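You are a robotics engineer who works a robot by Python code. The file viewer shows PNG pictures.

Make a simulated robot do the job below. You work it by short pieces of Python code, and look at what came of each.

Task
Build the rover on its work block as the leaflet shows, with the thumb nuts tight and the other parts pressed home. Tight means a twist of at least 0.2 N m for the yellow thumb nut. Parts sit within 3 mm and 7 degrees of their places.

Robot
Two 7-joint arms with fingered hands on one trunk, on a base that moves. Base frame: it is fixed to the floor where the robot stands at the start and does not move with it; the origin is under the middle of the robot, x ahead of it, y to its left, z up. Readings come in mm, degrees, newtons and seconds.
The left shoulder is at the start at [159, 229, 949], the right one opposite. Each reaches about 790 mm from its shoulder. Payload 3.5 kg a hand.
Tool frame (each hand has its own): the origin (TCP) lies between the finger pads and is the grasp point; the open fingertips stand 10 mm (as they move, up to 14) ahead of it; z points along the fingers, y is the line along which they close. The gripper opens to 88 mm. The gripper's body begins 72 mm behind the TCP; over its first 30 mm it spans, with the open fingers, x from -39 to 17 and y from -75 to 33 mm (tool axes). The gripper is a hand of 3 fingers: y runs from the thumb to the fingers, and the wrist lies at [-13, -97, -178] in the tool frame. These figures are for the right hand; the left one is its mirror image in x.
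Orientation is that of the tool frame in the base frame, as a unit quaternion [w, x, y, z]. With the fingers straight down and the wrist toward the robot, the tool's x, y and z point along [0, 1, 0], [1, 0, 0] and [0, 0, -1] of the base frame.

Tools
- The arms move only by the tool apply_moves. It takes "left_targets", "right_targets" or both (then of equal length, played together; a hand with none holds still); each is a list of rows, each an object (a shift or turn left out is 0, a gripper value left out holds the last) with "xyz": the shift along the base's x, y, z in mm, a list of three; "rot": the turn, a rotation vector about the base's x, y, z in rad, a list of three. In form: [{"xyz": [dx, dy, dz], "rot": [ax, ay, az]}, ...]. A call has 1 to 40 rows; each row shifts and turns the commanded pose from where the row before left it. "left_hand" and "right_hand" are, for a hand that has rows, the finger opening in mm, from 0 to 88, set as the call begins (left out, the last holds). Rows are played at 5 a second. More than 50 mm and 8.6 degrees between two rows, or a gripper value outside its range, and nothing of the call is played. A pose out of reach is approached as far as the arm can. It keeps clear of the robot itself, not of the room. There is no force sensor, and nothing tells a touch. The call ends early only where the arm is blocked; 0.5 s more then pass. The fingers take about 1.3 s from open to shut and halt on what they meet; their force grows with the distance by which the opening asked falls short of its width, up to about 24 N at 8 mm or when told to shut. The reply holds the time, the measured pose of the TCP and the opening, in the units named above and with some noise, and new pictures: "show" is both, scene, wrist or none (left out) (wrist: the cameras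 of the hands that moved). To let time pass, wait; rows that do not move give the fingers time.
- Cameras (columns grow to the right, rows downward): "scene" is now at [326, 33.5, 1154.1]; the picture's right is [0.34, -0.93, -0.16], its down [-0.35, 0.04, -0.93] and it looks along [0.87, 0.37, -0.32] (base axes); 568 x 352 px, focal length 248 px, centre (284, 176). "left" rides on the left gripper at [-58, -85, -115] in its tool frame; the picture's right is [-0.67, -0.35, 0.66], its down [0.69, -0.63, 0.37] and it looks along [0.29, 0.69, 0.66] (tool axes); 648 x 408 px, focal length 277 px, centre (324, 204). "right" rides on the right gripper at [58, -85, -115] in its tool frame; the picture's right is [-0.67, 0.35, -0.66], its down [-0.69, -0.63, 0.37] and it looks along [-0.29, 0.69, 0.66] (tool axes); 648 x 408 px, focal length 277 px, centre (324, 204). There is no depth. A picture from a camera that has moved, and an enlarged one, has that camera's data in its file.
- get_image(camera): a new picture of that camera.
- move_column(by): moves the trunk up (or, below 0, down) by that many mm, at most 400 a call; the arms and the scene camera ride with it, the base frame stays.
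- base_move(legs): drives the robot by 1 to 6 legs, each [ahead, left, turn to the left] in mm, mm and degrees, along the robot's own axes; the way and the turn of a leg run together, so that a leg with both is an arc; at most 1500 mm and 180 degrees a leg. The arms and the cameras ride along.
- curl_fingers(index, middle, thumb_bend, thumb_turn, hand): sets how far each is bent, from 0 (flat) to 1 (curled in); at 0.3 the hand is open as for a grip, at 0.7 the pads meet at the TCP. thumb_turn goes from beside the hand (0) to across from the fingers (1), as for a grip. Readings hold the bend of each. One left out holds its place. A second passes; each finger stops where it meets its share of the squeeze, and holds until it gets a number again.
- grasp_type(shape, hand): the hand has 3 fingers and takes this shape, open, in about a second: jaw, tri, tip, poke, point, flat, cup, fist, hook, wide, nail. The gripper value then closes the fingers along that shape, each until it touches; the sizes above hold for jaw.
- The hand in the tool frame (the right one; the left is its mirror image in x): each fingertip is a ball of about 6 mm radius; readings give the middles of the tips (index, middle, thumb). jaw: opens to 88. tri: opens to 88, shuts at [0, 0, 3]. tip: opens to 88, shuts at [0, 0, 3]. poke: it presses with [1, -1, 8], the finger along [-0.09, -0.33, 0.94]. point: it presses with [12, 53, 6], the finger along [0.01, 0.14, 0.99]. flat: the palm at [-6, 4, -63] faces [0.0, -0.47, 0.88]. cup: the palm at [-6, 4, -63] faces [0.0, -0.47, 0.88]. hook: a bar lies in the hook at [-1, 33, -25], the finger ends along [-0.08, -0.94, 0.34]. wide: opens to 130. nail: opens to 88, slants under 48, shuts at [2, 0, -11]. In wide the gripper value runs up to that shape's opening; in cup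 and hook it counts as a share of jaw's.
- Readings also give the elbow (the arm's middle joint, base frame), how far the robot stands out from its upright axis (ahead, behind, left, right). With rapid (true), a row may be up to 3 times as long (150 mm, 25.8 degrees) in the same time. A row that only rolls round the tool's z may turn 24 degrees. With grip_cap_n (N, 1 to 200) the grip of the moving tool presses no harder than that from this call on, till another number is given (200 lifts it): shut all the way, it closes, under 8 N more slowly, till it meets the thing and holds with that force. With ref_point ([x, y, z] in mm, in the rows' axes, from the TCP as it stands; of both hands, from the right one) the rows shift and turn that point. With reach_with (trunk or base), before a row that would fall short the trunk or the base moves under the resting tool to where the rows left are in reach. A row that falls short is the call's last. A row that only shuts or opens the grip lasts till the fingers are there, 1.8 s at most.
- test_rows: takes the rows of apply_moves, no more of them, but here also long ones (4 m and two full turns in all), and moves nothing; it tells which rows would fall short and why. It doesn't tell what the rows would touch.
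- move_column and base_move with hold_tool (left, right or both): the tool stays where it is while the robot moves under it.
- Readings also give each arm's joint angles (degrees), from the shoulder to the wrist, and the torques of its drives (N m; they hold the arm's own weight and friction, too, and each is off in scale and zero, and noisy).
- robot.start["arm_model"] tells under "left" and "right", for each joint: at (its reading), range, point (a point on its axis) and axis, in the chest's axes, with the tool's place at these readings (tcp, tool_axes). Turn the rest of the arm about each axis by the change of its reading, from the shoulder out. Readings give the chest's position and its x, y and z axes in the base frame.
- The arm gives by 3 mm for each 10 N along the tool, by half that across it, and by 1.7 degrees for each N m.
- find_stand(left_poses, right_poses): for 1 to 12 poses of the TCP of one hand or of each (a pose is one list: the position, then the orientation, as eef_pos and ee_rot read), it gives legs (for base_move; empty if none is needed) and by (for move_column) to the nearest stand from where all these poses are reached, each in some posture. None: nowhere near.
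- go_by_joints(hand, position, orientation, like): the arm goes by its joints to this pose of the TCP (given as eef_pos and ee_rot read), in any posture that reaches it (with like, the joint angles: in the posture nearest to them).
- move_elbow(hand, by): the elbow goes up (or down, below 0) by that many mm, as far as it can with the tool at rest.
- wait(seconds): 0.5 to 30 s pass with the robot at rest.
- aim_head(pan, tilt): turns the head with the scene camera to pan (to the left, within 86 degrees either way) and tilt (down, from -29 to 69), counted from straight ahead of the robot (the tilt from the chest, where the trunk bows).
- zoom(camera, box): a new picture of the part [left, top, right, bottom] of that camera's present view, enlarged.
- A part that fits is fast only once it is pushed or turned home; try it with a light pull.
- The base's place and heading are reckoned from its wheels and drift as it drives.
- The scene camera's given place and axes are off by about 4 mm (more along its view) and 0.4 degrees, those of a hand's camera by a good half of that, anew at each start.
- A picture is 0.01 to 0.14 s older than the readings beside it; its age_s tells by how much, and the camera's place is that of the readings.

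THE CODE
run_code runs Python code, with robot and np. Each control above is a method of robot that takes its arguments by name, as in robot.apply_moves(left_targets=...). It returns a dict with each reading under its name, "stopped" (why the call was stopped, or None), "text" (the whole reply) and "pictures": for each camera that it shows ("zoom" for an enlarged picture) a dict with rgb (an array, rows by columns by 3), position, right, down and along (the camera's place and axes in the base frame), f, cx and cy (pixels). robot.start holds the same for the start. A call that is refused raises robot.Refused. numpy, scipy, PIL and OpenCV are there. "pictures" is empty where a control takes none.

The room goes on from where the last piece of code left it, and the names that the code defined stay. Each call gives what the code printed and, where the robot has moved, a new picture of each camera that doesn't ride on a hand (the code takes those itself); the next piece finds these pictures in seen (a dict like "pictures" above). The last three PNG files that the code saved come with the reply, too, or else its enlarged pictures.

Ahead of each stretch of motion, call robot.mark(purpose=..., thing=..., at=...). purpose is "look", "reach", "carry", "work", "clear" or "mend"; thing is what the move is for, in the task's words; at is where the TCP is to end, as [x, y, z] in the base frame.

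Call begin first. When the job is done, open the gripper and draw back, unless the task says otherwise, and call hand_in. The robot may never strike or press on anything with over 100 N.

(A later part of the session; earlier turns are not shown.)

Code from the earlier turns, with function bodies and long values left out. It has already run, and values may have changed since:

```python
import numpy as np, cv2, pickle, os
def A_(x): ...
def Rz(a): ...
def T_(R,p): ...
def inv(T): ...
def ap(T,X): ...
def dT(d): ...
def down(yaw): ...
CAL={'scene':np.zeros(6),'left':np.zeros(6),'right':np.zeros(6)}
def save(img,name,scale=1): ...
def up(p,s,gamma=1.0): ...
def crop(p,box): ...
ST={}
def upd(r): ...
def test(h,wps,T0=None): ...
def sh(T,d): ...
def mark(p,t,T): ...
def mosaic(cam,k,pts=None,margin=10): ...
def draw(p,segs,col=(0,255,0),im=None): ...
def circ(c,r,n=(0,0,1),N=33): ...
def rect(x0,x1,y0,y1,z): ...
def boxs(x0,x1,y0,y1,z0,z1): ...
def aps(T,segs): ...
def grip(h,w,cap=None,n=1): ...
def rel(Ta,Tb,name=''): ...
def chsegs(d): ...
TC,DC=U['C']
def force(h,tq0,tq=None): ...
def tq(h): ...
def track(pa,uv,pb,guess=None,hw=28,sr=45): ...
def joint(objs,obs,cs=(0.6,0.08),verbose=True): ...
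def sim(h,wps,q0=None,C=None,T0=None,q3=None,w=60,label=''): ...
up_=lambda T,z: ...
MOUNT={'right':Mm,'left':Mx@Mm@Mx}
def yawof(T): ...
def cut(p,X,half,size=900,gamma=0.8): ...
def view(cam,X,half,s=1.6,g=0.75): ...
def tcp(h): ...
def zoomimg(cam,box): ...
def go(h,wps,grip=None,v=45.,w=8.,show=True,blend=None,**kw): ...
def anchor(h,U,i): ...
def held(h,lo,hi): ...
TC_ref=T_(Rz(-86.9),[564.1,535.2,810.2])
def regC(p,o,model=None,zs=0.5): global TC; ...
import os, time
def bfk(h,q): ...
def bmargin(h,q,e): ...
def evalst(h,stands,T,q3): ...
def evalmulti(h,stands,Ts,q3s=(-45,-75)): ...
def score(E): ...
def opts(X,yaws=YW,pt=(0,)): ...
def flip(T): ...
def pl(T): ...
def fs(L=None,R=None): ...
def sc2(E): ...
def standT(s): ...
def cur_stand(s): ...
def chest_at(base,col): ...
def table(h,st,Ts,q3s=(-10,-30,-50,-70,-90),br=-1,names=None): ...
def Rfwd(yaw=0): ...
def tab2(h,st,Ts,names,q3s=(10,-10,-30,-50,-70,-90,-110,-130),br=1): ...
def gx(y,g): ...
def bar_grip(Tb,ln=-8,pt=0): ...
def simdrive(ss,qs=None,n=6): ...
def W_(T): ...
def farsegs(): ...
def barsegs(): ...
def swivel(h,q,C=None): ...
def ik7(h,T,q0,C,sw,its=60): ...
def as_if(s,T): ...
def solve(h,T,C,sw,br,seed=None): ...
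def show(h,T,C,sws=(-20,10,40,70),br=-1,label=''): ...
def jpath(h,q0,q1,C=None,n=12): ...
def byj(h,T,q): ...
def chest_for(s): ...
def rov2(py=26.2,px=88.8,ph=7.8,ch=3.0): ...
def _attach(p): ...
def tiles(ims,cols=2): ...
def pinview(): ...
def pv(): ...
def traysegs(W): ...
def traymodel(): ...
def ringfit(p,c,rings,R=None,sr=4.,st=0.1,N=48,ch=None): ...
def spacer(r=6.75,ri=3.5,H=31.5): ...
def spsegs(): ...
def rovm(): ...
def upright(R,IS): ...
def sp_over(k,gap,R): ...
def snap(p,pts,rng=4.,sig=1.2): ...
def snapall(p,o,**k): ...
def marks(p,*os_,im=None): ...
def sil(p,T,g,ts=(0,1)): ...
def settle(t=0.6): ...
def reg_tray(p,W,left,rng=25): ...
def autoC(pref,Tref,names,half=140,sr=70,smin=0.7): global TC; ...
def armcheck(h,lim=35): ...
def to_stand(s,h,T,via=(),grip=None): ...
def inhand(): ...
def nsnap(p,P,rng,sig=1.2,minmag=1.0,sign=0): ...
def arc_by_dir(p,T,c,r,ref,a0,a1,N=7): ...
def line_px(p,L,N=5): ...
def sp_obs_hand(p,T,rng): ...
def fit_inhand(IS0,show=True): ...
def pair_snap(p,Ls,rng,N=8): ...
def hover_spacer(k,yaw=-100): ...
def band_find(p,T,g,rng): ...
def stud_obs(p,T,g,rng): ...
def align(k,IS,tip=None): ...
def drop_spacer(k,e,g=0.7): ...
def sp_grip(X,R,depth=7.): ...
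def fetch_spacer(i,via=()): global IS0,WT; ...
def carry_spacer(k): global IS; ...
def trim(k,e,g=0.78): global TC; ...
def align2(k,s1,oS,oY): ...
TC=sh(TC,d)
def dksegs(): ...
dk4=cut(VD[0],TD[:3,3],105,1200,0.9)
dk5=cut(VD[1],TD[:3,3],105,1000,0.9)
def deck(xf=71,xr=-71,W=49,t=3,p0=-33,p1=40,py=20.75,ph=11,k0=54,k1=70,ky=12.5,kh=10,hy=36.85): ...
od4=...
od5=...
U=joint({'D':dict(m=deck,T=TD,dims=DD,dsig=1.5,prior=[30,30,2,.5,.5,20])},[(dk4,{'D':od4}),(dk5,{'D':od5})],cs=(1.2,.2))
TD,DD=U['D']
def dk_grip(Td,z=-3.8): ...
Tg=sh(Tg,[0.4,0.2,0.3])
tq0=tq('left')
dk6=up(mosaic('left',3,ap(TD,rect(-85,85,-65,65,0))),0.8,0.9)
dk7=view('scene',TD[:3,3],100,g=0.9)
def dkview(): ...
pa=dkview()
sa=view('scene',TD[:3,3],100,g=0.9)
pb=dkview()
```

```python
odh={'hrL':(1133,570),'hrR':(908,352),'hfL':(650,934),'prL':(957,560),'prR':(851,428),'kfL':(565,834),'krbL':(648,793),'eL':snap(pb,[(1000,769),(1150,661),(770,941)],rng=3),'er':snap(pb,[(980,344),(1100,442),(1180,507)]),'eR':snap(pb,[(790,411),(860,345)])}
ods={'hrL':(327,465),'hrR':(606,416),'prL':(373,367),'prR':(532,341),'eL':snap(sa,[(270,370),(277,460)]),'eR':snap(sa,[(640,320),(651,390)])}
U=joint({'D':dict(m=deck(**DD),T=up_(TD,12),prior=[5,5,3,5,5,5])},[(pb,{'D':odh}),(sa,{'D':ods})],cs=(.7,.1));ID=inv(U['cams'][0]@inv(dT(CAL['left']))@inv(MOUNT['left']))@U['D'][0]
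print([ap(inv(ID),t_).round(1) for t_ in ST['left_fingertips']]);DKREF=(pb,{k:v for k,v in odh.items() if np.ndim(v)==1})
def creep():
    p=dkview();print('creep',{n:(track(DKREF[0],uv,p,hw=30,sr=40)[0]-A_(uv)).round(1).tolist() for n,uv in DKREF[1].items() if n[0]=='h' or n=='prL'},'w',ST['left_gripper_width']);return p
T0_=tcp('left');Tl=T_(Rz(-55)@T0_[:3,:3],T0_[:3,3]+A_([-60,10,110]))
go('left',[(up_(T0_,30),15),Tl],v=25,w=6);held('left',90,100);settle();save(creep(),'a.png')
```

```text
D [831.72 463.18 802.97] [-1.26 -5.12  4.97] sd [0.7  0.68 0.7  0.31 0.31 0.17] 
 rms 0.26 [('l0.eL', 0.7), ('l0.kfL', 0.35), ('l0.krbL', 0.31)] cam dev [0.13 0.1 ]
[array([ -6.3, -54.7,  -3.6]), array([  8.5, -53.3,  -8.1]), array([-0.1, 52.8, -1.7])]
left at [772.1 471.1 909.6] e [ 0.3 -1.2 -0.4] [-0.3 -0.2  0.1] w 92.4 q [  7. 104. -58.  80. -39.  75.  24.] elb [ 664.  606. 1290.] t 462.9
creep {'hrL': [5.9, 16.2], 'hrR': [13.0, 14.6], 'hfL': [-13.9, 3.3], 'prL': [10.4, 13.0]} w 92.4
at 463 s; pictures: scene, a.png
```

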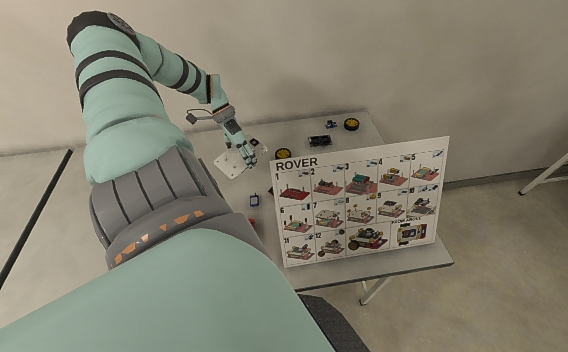

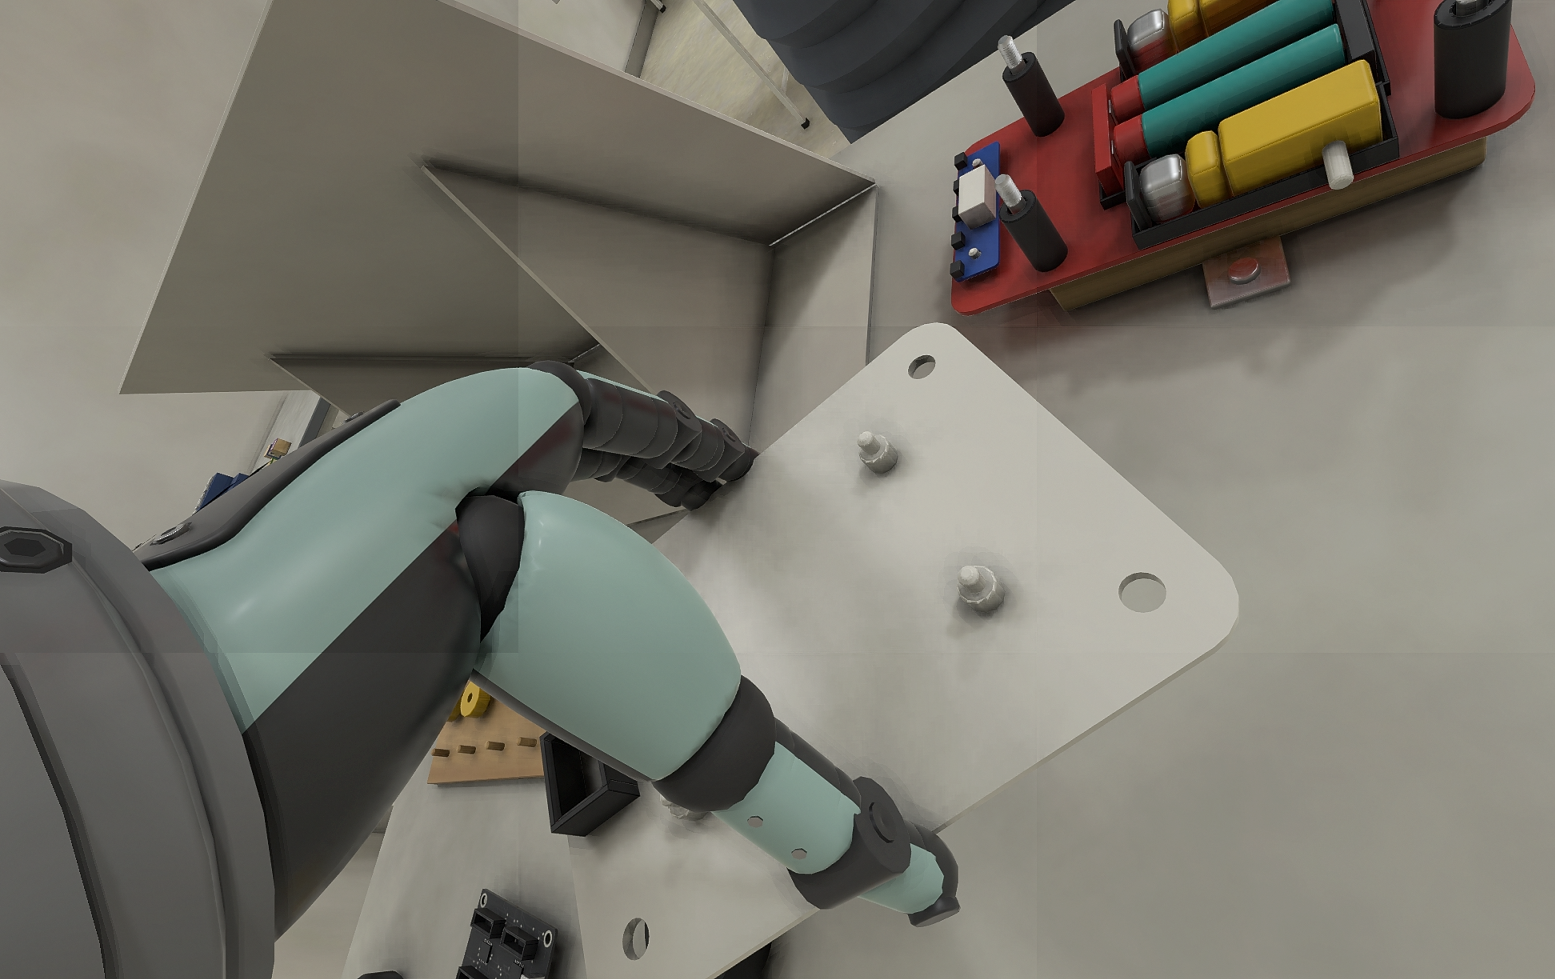

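```python
pc2=dkview();sc2_=view('scene',tcp('left')[:3,3],110,g=0.9);save(sc2_,'b.png')
o={'hrL':(1142,592),'hrR':(921,366),'hfL':(636,938),'prL':(968,574),'prR':(865,438),'kfL':(552,831),'krbL':(639,795),'eL':snap(pc2,[(1000,785),(1150,686),(770,935)],rng=3),'er':snap(pc2,[(1000,373),(1100,462),(1180,533)]),'eR':snap(pc2,[(800,418),(860,371)])}
U=joint({'D':dict(m=deck(**DD),T=tcp('left')@ID,prior=[5,5,5,9,9,5])},[(pc2,{'D':o})],cs=(.02,.02));ID2=inv(tcp('left'))@U['D'][0];rel(ID,ID2)
print(ST['left_fingertips'],ST['left_bend']);print([ap(inv(ID2),t_).round(1) for t_ in ST['left_fingertips']])
z=cut(mosaic('left',6,ap(tcp('left'),[[0,53,0],[10,53,0]])),ap(tcp('left'),[2,53,0]),30,900,0.6);save(z,'a.png')
```

```text
D [774.54 472.64 912.11] [ -0.81  -8.96 -50.97] sd [0.12 0.15 0.23 0.37 0.35 0.16] 
 rms 0.15 [('l0.kfL', 0.23), ('l0.hrR', 0.22), ('l0.krbL', 0.21)] cam dev [0.]
 offset [ 0.37  1.09 -0.7 ] rot [ 0.35 -3.55 -1.1 ]
[[-4.4, 52.3, 1.0], [9.1, 51.3, 2.6], [-0.9, -56.2, -0.5]] [0.29, 0.3, 0.38, 0.97]
[array([ -5. , -55.2,  -3.5]), array([  8.1, -54.1,  -7.1]), array([-1.8, 53.3, -1. ])]
at 463 s; pictures: b.png, a.png
```

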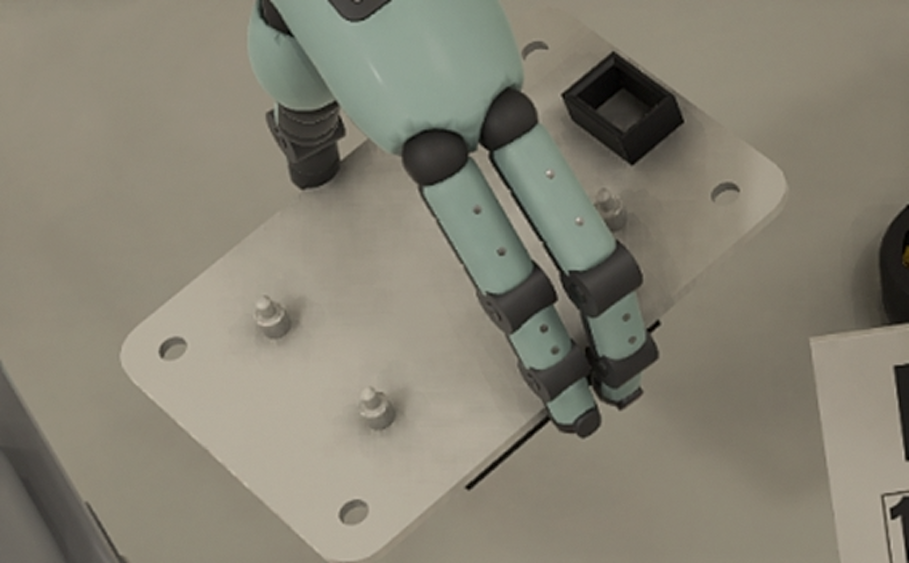

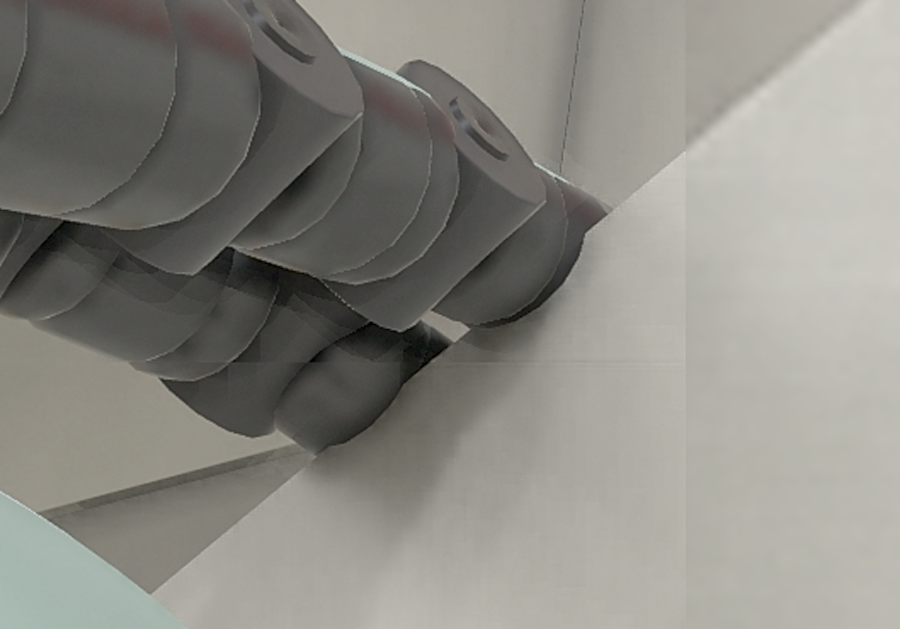

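```python
ID=ID2;DKREF=(pc2,{k:v for k,v in o.items() if np.ndim(v)==1})
hc=up(crop(mosaic('left',4,ap(TC,rect(-80,110,-55,70,20)),margin=30),[1500,0,2592,620]),1.4,0.8)
save(draw(hc,aps(TC,chsegs(DC))),'a.png')
Tq=TC@T_(np.eye(3),[0,0,34.3])@inv(ID);print(Tq[:3,3]);test('left',[up_(Tq,65),up_(Tq,25),Tq]);sim('left',[up_(Tq,65),up_(Tq,25),Tq],w=100)
```

```text
[559.26 549.43 841.48]
every row is in reach
left fingertips at the last pose, as now bent (base frame): [[506.0, 553.0, 841.0], [507.0, 539.0, 837.0], [614.0, 551.0, 844.0]]
 q [ -8. 117. -58. 128. -62.  48.  33.] err 0 margin 16(j4) leaf/wall/table [ 88. 198. 154.] elbow [ 644.  603. 1354.]
 q [ -8. 108. -58. 123. -71.  49.  39.] err 0 margin 21(j4) leaf/wall/table [ 88. 334. 114.] elbow [ 652.  619. 1309.]
 q [ -8. 103. -58. 119. -76.  50.  41.] err 0 margin 25(j4) leaf/wall/table [ 91. 332.  89.] elbow [ 655.  626. 1281.]
at 463 s; pictures: scene, a.png
```

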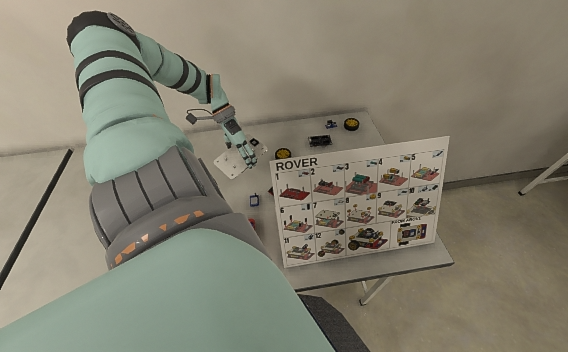

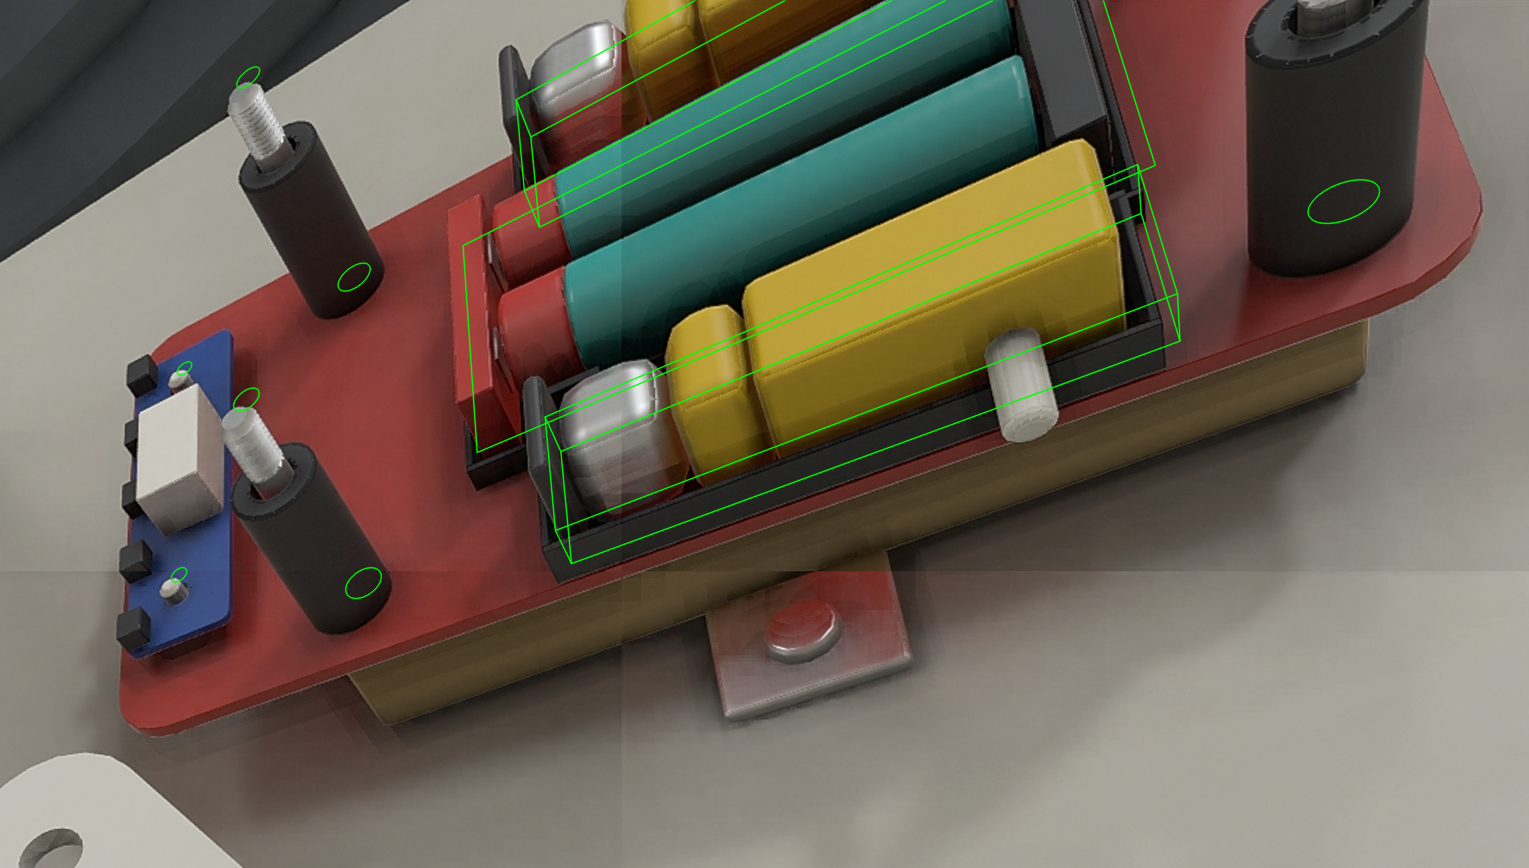

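```python
import inspect,time
import glob
print(os.getcwd())
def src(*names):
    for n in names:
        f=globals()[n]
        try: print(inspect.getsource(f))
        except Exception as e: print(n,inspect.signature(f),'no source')
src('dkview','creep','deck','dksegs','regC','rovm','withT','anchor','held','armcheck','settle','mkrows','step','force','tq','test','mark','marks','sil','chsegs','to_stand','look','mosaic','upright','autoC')
print(DD,TC,ID)
```

```text
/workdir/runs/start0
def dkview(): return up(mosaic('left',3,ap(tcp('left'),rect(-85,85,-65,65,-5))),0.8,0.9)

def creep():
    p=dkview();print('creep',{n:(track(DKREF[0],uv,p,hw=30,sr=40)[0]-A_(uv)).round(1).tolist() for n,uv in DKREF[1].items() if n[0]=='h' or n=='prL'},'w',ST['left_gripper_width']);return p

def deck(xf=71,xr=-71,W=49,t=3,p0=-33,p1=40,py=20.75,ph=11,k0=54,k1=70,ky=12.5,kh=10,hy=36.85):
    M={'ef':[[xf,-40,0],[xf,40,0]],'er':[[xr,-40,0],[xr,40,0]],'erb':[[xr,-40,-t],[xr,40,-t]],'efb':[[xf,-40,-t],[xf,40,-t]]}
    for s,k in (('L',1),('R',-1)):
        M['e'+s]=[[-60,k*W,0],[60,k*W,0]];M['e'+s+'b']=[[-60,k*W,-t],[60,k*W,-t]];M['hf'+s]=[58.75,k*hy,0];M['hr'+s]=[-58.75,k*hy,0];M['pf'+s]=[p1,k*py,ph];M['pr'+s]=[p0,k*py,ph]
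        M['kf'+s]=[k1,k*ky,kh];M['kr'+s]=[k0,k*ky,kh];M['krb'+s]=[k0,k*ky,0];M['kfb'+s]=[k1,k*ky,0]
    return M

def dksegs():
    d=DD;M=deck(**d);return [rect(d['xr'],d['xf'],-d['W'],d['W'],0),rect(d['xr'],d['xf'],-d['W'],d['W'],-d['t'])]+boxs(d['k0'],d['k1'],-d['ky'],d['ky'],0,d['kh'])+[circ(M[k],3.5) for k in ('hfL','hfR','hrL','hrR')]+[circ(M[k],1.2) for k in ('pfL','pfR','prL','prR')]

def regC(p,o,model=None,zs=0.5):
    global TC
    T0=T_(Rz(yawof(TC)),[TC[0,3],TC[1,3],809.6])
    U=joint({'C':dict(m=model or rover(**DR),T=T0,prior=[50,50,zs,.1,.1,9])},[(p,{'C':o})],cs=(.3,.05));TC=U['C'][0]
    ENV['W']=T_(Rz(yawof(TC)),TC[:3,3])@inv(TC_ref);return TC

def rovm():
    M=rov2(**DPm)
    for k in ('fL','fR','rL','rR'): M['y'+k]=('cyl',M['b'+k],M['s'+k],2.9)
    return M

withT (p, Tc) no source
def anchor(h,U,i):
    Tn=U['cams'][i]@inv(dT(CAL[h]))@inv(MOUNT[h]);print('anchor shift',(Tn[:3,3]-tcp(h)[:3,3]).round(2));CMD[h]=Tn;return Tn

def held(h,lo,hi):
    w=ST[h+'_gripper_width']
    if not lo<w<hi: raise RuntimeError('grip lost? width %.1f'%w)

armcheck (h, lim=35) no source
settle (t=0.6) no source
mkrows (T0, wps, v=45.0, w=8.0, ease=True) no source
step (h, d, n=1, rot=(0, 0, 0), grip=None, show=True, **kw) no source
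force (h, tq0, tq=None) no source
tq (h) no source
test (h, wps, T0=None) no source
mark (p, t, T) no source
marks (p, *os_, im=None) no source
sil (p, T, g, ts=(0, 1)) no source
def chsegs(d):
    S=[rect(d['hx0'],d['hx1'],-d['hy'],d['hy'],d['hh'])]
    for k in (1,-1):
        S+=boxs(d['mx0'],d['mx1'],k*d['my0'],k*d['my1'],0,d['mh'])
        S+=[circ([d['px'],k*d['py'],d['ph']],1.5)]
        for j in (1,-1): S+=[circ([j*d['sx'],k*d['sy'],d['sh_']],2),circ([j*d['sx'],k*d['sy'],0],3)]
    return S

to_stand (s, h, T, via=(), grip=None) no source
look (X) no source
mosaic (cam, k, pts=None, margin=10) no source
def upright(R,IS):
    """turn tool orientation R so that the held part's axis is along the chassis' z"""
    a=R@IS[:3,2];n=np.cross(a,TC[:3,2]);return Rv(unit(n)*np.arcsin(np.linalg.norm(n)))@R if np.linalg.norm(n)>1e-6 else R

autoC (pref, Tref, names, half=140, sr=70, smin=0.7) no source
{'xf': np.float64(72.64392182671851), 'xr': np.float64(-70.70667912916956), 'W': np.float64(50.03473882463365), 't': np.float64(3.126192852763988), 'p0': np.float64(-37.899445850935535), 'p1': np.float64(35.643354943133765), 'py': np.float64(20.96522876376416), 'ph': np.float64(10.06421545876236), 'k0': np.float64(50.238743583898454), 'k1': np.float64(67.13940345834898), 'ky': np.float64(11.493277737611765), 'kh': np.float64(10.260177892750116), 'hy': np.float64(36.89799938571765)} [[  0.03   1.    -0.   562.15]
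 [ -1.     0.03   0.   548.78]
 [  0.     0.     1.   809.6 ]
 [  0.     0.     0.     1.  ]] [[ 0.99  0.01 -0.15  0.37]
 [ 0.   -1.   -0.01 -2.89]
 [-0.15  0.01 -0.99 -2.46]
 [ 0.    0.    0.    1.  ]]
at 463 s; pictures: none, as the robot has not moved
```

View /workdir/runs/start0/lib2.py

```text
     1	
     2	ST={}
     3	def upd(r):
     4	    for k,v in r.items():
     5	        if k not in ('pictures','text'): ST[k]=v
     6	    return r
     7	MOUNT={}
     8	def tcp(h):
     9	    return T_(R_of(ST[h+'_ee_rot']),A_(ST[h+'_eef_pos']))
    10	def brief(r,hs=('left','right')):
    11	    for h in hs:
    12	        print(h,'pos',A_(r[h+'_eef_pos']),'w',r[h+'_gripper_width'],'elbow',A_(r[h+'_elbow']),'q',A_(r[h+'_joint angles']).round(0),'tq',A_(r[h+'_joint torques']))
    13	    extra=[l for l in r['text'].split('\n') if not (l.startswith('left_') or l.startswith('right_') or l.split(':')[0] in ('t','trunk travel left (down, up)','robot x, y, heading','stands out','chest position','chest axes','head pan, tilt'))]
    14	    print('t',r['t'],'base',r['robot x, y, heading'],'chest',r['chest position'],'trunk',r['trunk travel left (down, up)'],'stopped',r['stopped'],extra)
    15	def mkrows(T0,wps,v=45.,w=8.,ease=True):
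    16	    """wps: list of T or (T,v)"""
    17	    rows=[];Tp=T0
    18	    for i,wp in enumerate(wps):
    19	        vv=v
    20	        if isinstance(wp,tuple): wp,vv=wp
    21	        dp=wp[:3,3]-Tp[:3,3];dr=rv(wp[:3,:3]@Tp[:3,:3].T)
    22	        n=max(np.linalg.norm(dp)/vv,np.degrees(np.linalg.norm(dr))/w,1e-6)
    23	        N=max(1,int(np.ceil(n)));wt=[1.]*N
    24	        if ease and n>2:
    25	            if i==0: wt=[0.5]+wt
    26	            if i==len(wps)-1: wt=wt+[0.45]
    27	        wt=A_(wt)/sum(wt)
    28	        for a in wt: rows.append({'xyz':[float(x) for x in dp*a],'rot':[float(x) for x in dr*a]})
    29	        Tp=wp
    30	    return rows
    31	def play(h,rows,grip=None,**kw):
    32	    r=None
    33	    for i in range(0,len(rows),40):
    34	        a={h+'_targets':rows[i:i+40]}
    35	        if grip is not None: a[h+'_hand']=float(grip)
    36	        r=upd(robot.apply_moves(**a,**kw))
    37	        if r['stopped']: break
    38	    return r
    39	def go(h,wps,grip=None,v=45.,w=8.,show=True,**kw):
    40	    if not isinstance(wps,list): wps=[wps]
    41	    r=play(h,mkrows(tcp(h),wps,v,w),grip,**kw)
    42	    Te=wps[-1][0] if isinstance(wps[-1],tuple) else wps[-1]
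    43	    if show:
    44	        brief(r,(h,));T=tcp(h);print('  err',T[:3,3]-Te[:3,3],np.degrees(rv(T[:3,:3]@Te[:3,:3].T)))
    45	    return r
    46	def test(h,wps,T0=None):
    47	    if not isinstance(wps,list): wps=[wps]
    48	    rows=[];Tp=tcp(h) if T0 is None else T0
    49	    for wp in wps:
    50	        if isinstance(wp,tuple): wp=wp[0]
    51	        rows.append({'xyz':[float(x) for x in wp[:3,3]-Tp[:3,3]],'rot':[float(x) for x in rv(wp[:3,:3]@Tp[:3,:3].T)]});Tp=wp
    52	    t=robot.test_rows(**{h+'_targets':rows});print(t['text'][:700]);return t
    53	def sh(T,d): 
    54	    T=T.copy();T[:3,3]+=A_(d);return T
    55	def mark(p,t,T): robot.mark(purpose=p,thing=t,at=[float(x) for x in (T[:3,3] if np.ndim(T)==2 else T)])
    56	def look(X):
    57	    """aim the head at X"""
    58	    C=A_(ST['chest axes']).T;d=C.T@(A_(X)-A_(ST['chest position']))-A_([60,0,215])
    59	    pan=np.degrees(np.arctan2(d[1],d[0]));tilt=np.degrees(np.arctan2(-d[2],np.hypot(d[0],d[1])))
    60	    r=upd(robot.aim_head(pan=float(np.clip(pan,-85,85)),tilt=float(np.clip(tilt,-28,68))));return r
    61	AM=robot.start['arm_model']
    62	def fk(h,q,chest=None):
    63	    m=AM[h];T=np.eye(4);pts=[]
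    64	    for i in range(7):
    65	        a=unit(m['axis'][i]);p=A_(m['point'][i]);pts.append(ap(T,p))
    66	        R=Rv(a*np.radians(q[i]-m['at'][i]));T=T@T_(R,p-R@p)
    67	    Tt=T@T_(ortho(A_(m['tool_axes']).T),A_(m['tcp']))
    68	    C=chest if chest is not None else chestT()
    69	    return C@Tt,ap(C,np.array(pts))
    70	def chestT(): return T_(ortho(A_(ST['chest axes']).T),A_(ST['chest position']))
    71	
```

```python
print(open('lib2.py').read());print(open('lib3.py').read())
print(hc['rgb'].shape, hc.keys())
M=rovm();print({k:(np.round(v,1).tolist() if not isinstance(v,tuple) else v[0]) for k,v in M.items()})
save(hc,'a.png')
```

```text
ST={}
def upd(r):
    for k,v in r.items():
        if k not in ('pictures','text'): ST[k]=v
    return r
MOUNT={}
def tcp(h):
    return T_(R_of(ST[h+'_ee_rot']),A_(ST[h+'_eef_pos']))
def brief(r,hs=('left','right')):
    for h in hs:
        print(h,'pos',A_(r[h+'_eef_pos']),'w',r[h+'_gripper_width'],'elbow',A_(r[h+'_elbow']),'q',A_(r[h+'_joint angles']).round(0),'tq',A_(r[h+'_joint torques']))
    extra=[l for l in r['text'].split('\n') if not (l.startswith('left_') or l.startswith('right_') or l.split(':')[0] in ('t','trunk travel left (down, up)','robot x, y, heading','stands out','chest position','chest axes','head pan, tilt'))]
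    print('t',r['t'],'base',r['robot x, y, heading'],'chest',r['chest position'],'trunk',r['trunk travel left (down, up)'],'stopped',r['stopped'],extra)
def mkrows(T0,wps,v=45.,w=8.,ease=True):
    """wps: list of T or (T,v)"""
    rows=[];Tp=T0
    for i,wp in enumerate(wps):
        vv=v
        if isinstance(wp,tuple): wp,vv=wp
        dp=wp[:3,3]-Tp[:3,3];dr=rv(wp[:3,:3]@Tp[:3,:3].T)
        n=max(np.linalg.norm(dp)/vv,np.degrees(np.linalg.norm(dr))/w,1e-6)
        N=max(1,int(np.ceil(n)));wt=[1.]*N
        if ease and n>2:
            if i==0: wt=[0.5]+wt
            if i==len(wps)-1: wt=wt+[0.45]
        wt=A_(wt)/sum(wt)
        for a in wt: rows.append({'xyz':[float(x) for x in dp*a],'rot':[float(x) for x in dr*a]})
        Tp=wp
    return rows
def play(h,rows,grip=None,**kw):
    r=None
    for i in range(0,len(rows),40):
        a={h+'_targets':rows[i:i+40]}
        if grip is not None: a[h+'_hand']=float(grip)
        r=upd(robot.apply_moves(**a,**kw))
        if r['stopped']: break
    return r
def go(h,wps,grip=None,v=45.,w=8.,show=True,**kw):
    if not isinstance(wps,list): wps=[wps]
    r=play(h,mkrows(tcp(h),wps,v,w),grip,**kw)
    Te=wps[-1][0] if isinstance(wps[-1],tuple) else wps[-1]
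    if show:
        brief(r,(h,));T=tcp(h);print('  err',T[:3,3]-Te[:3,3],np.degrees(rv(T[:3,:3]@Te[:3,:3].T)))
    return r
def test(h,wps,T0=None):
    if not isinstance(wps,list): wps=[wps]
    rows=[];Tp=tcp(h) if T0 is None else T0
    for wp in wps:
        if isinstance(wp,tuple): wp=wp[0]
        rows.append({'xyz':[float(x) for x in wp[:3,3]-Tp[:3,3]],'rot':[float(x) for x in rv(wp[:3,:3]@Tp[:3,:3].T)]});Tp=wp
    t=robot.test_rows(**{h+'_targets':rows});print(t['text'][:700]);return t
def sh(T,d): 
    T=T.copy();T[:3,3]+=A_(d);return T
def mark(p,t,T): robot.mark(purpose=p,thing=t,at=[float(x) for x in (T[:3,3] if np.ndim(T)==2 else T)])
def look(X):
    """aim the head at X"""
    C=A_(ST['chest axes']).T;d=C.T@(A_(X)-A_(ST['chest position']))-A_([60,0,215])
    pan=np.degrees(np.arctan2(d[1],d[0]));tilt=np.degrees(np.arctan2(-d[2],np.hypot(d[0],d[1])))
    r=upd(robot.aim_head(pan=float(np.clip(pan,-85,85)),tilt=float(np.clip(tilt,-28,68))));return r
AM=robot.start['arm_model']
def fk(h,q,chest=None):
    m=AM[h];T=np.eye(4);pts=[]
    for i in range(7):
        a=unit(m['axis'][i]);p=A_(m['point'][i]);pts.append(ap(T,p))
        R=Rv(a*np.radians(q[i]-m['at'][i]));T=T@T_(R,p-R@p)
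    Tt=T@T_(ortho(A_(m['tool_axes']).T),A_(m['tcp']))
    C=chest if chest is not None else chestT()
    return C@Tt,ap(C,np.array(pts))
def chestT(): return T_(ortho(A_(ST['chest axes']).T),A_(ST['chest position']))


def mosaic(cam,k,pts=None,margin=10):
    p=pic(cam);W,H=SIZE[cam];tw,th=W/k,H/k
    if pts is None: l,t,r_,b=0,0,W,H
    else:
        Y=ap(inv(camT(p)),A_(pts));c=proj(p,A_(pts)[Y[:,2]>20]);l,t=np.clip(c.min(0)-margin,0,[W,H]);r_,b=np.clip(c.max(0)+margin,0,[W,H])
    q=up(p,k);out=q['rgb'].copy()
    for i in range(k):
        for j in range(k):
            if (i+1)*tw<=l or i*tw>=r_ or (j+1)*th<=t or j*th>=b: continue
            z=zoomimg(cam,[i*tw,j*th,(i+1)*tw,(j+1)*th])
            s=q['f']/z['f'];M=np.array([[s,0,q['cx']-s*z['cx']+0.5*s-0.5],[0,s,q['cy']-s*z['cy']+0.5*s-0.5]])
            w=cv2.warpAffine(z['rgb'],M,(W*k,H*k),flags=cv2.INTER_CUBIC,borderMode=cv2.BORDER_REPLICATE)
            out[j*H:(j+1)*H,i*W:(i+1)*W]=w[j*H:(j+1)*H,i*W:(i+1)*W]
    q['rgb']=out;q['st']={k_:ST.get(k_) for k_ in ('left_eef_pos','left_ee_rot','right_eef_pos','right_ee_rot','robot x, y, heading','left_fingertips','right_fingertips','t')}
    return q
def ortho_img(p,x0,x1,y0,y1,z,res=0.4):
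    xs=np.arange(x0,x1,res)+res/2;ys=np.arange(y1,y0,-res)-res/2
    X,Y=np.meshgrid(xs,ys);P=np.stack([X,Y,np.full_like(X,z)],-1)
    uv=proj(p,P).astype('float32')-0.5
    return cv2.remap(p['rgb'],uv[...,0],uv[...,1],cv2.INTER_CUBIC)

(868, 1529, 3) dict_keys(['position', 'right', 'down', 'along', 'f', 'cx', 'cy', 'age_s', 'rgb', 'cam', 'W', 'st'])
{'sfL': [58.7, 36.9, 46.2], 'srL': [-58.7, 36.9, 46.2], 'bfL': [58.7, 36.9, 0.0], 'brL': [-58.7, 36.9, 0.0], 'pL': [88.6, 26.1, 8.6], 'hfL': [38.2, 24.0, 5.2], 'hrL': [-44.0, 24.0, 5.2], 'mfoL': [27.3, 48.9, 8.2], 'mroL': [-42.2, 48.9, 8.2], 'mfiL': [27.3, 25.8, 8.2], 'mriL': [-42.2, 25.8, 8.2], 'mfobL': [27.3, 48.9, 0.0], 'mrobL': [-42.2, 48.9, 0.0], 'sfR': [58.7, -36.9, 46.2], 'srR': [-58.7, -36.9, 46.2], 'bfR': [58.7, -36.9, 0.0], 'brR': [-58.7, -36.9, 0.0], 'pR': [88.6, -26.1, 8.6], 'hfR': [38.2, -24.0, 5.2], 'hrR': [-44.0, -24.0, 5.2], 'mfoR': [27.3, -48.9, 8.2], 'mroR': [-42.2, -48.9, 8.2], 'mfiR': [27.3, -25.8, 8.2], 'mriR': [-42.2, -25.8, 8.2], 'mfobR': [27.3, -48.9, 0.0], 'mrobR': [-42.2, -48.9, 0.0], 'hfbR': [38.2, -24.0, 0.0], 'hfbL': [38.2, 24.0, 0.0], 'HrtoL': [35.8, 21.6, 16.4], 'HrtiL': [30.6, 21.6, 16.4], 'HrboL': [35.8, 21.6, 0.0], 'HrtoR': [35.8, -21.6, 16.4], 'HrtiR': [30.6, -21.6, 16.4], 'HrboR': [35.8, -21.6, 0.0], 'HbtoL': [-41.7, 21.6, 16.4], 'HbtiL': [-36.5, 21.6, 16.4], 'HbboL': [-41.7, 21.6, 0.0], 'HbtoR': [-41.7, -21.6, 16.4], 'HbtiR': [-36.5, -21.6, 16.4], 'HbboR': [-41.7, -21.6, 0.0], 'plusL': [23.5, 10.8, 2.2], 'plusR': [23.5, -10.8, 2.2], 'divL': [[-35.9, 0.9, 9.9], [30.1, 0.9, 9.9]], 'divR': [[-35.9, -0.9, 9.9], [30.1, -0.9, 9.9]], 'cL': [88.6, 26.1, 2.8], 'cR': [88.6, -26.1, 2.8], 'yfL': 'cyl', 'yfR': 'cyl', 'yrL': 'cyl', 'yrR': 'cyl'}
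at 463 s; pictures: a.png
```

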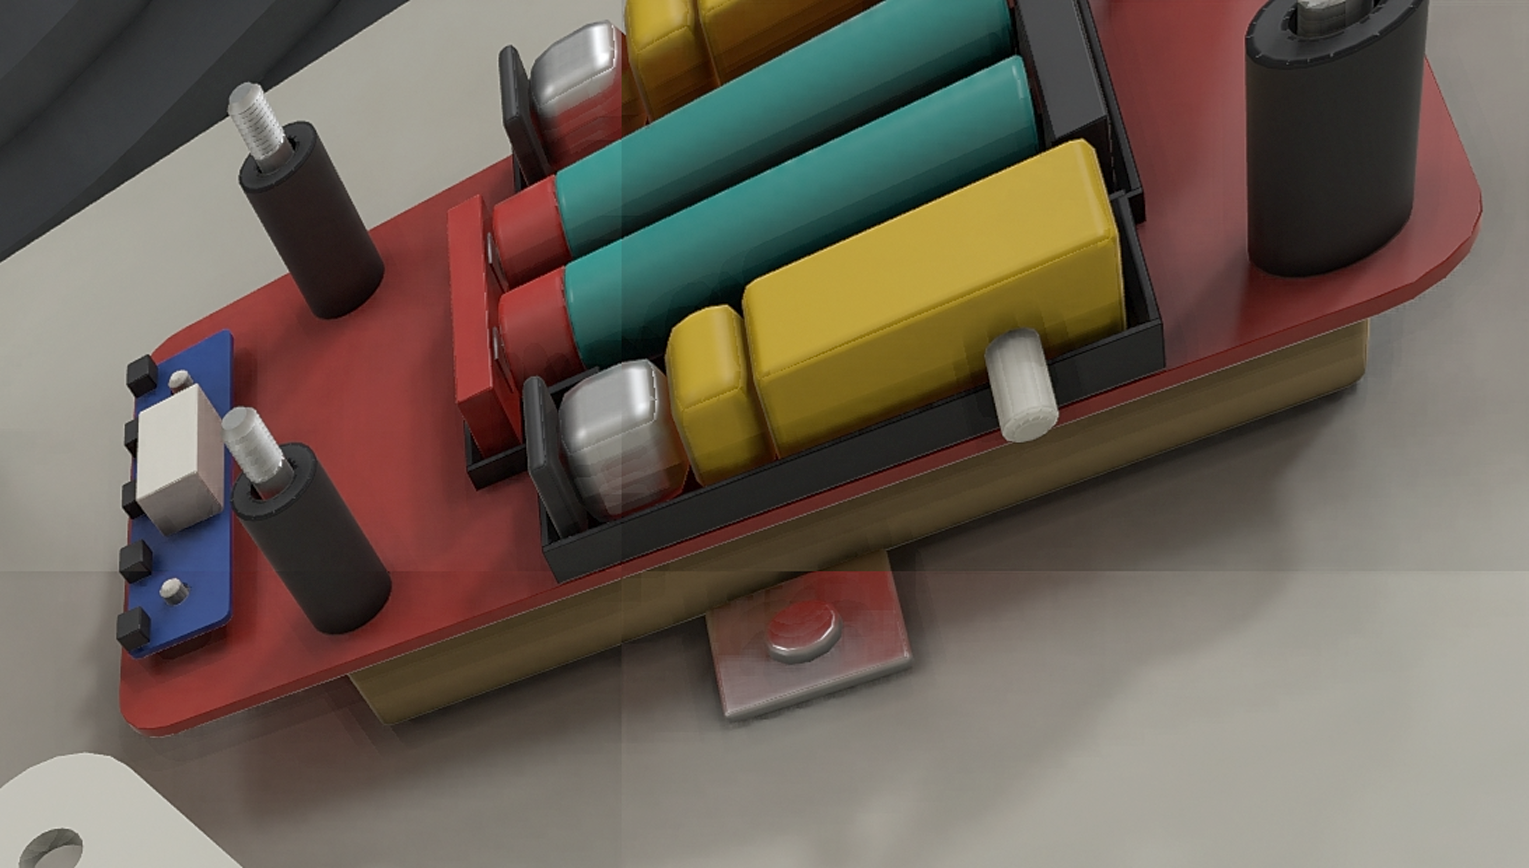

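```python
o={'sfR':(244,91),'sfL':(238,417),'pR':(179,377),'pL':(171,586),'mfoL':(545,547),'mfobL':(560,582),'mroL':(1161,322),'mrobL':(1164,367)}
TC_old=TC.copy()
regC(hc,o,rovm(),zs=1.0);rel(TC_old,TC)
M=rovm()
segs=[]
for k in ('fL','fR','rL','rR'):
    segs+=[circ(M['s'+k],2.5),circ(A_(M['b'+k])+[0,0,31.3],7.2)]
save(marks(hc,o,im=draw(hc,aps(TC,segs))),'a.png')
p=dkview();save(draw(p,aps(tcp('left')@ID,dksegs())),'b.png')
```

```text
C [564.27 547.35 808.83] [  0.    -0.02 -88.93] sd [0.41 0.46 0.44 0.09 0.09 0.13] 
 rms 0.21 [('l0.pR', 0.34), ('l0.mfoL', 0.32), ('l0.sfR', 0.26)] cam dev [0.04]
 offset [ 1.48  2.09 -0.77] rot [-0.   -0.02 -0.46]
at 463 s; pictures: a.png, b.png
```

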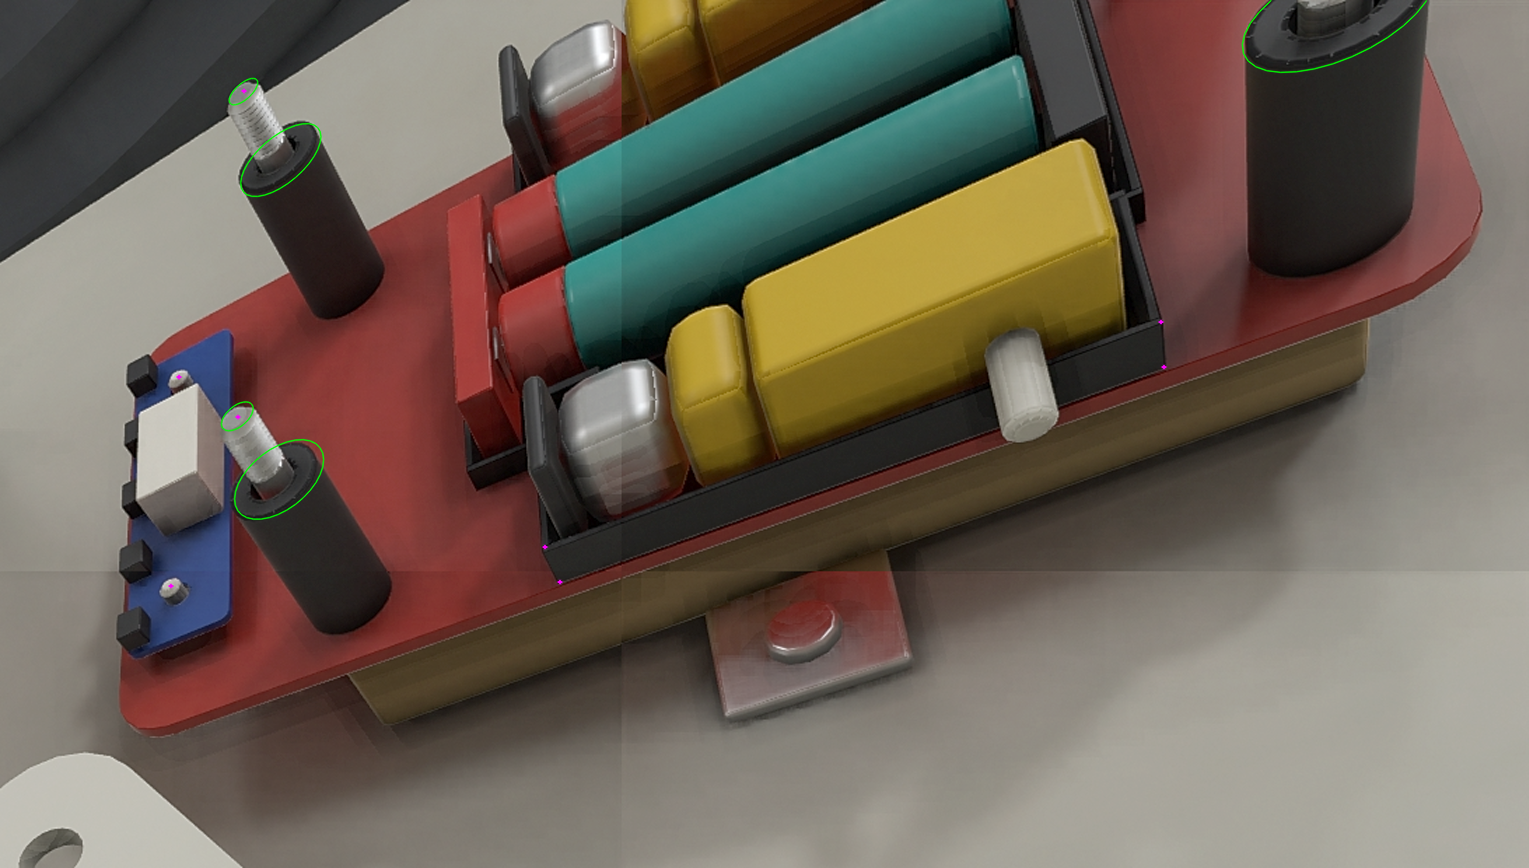

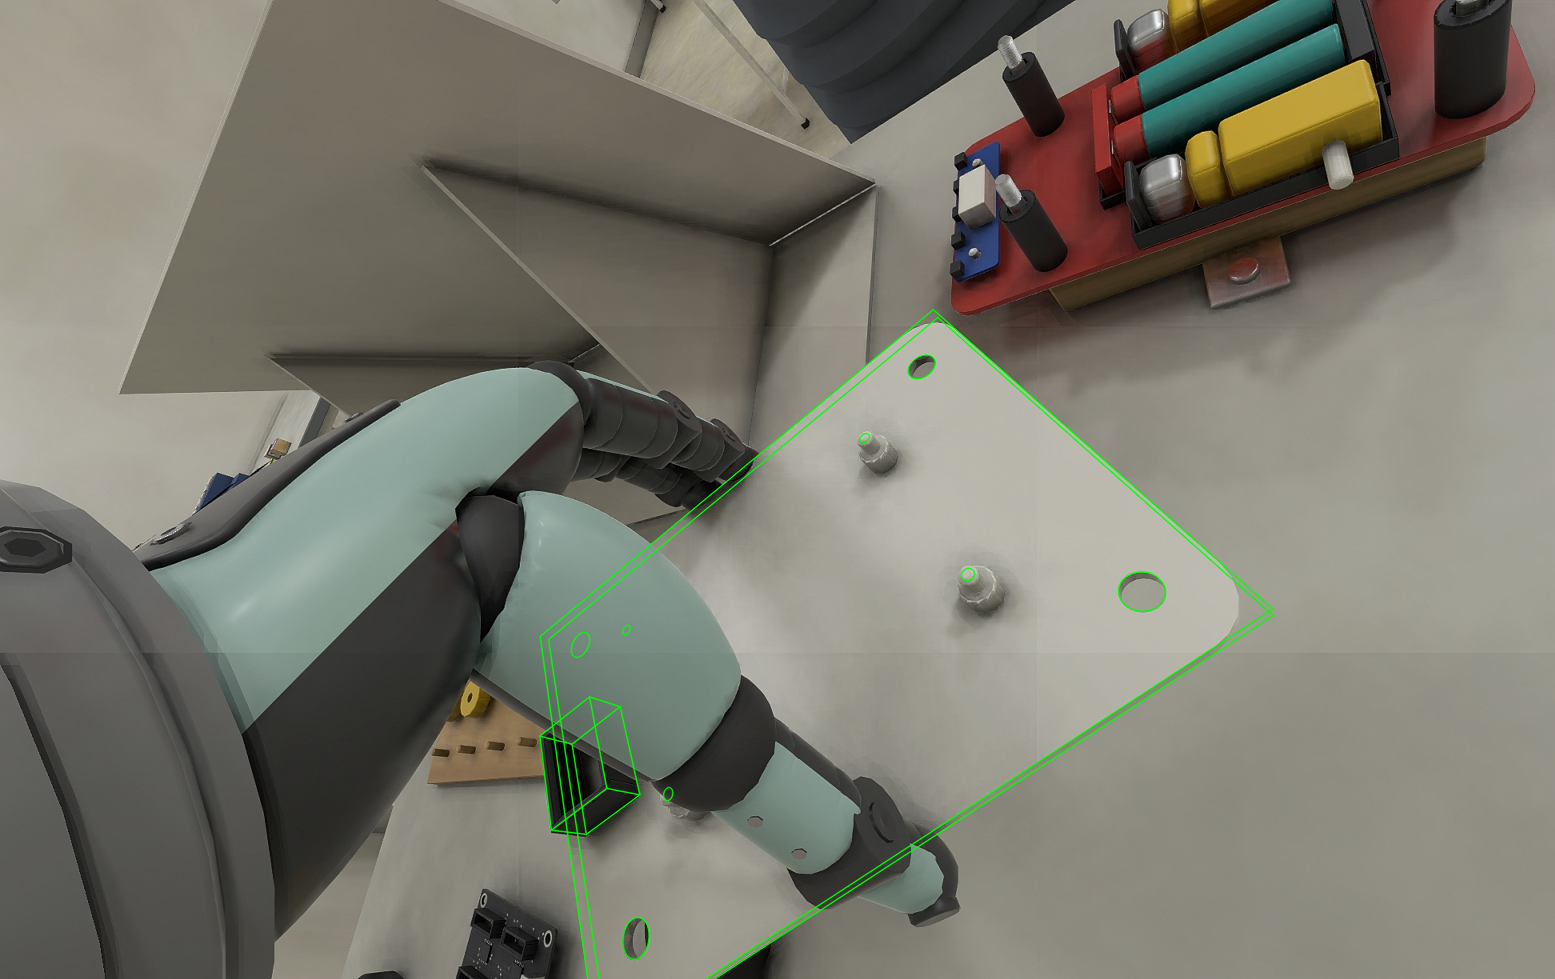

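```python
Tq=TC@T_(np.eye(3),[0,0,34.3])@inv(ID)
print(Tq[:3,3],tcp('left')[:3,3])
W=[up_(Tq,62),(up_(Tq,27),12)]
t=test('left',W)
sim('left',W,w=100)
if 'every row' in t['text']:
    mark('carry','deck',Tq)
    go('left',W,v=26,w=5,blend=0);held('left',88,97);armcheck('left');settle()
    p=creep();M=rovm();segs=[]
    for k in ('fL','fR','rL','rR'): segs+=[circ(M['s'+k],2.5),circ(M['b'+k],7.2)]
    segs+=boxs(-42.2,27.3,25.8,48.9,0,8.2)
    hv=up(mosaic('left',3),0.8,0.9)
    save(draw(hv,aps(TC,segs),col=(255,255,0),im=draw(hv,aps(tcp('left')@ID,dksegs()))),'a.png')
```

```text
[561.4  548.04 840.71] [772.07 471.09 909.65]
every row is in reach
left fingertips at the last pose, as now bent (base frame): [[508.0, 552.0, 868.0], [509.0, 538.0, 863.0], [616.0, 549.0, 870.0]]
 q [ -7. 116. -58. 127. -64.  49.  34.] err 0 margin 17(j4) leaf/wall/table [ 90. 201. 151.] elbow [ 645.  605. 1349.]
 q [ -7. 108. -58. 122. -71.  50.  39.] err 0 margin 22(j4) leaf/wall/table [ 88. 338. 116.] elbow [ 653.  618. 1310.]
left at [561.4 548.  867.7] e [-0.4 -1.   1.4] [-0.   0.2  0.1] w 52.8 q [ -6. 109. -60. 123. -70.  49.  38.] elb [ 655.  617. 1314.] t 466.2
Traceback (most recent call last):
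  File "code229", line 8, in <module>
    go('left',W,v=26,w=5,blend=0);held('left',88,97);armcheck('left');settle()
                                  ~~~~^^^^^^^^^^^^^^
  File "code105", line 12, in held
    if not lo<w<hi: raise RuntimeError('grip lost? width %.1f'%w)
                    ^^^^^^^^^^^^^^^^^^^^^^^^^^^^^^^^^^^^^^^^^^^^^
RuntimeError: grip lost? width 52.8
at 466 s; pictures: scene
```

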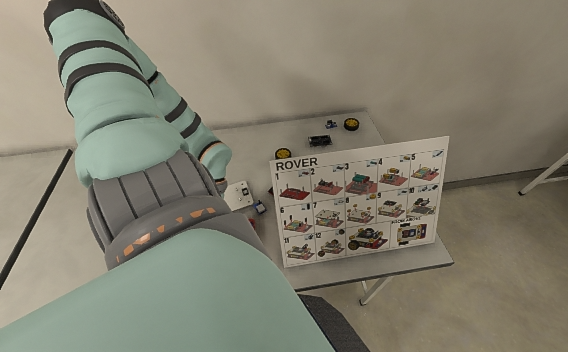

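```python
settle()
print(ST['left_fingertips'],ST['left_gripper_width'])
s=zoomimg('scene',[190,160,310,235]);save(up(s,2,0.8),'a.png')
hv=up(mosaic('left',3),0.8,0.9);save(hv,'b.png')
save(up(mosaic('right',2),1,0.9),'c.png')
```

```text
[[-5.4, 46.8, 3.1], [9.0, 19.6, 3.5], [0.7, -29.5, 2.2]] 52.8
at 471 s; pictures: a.png, b.png, c.png
```

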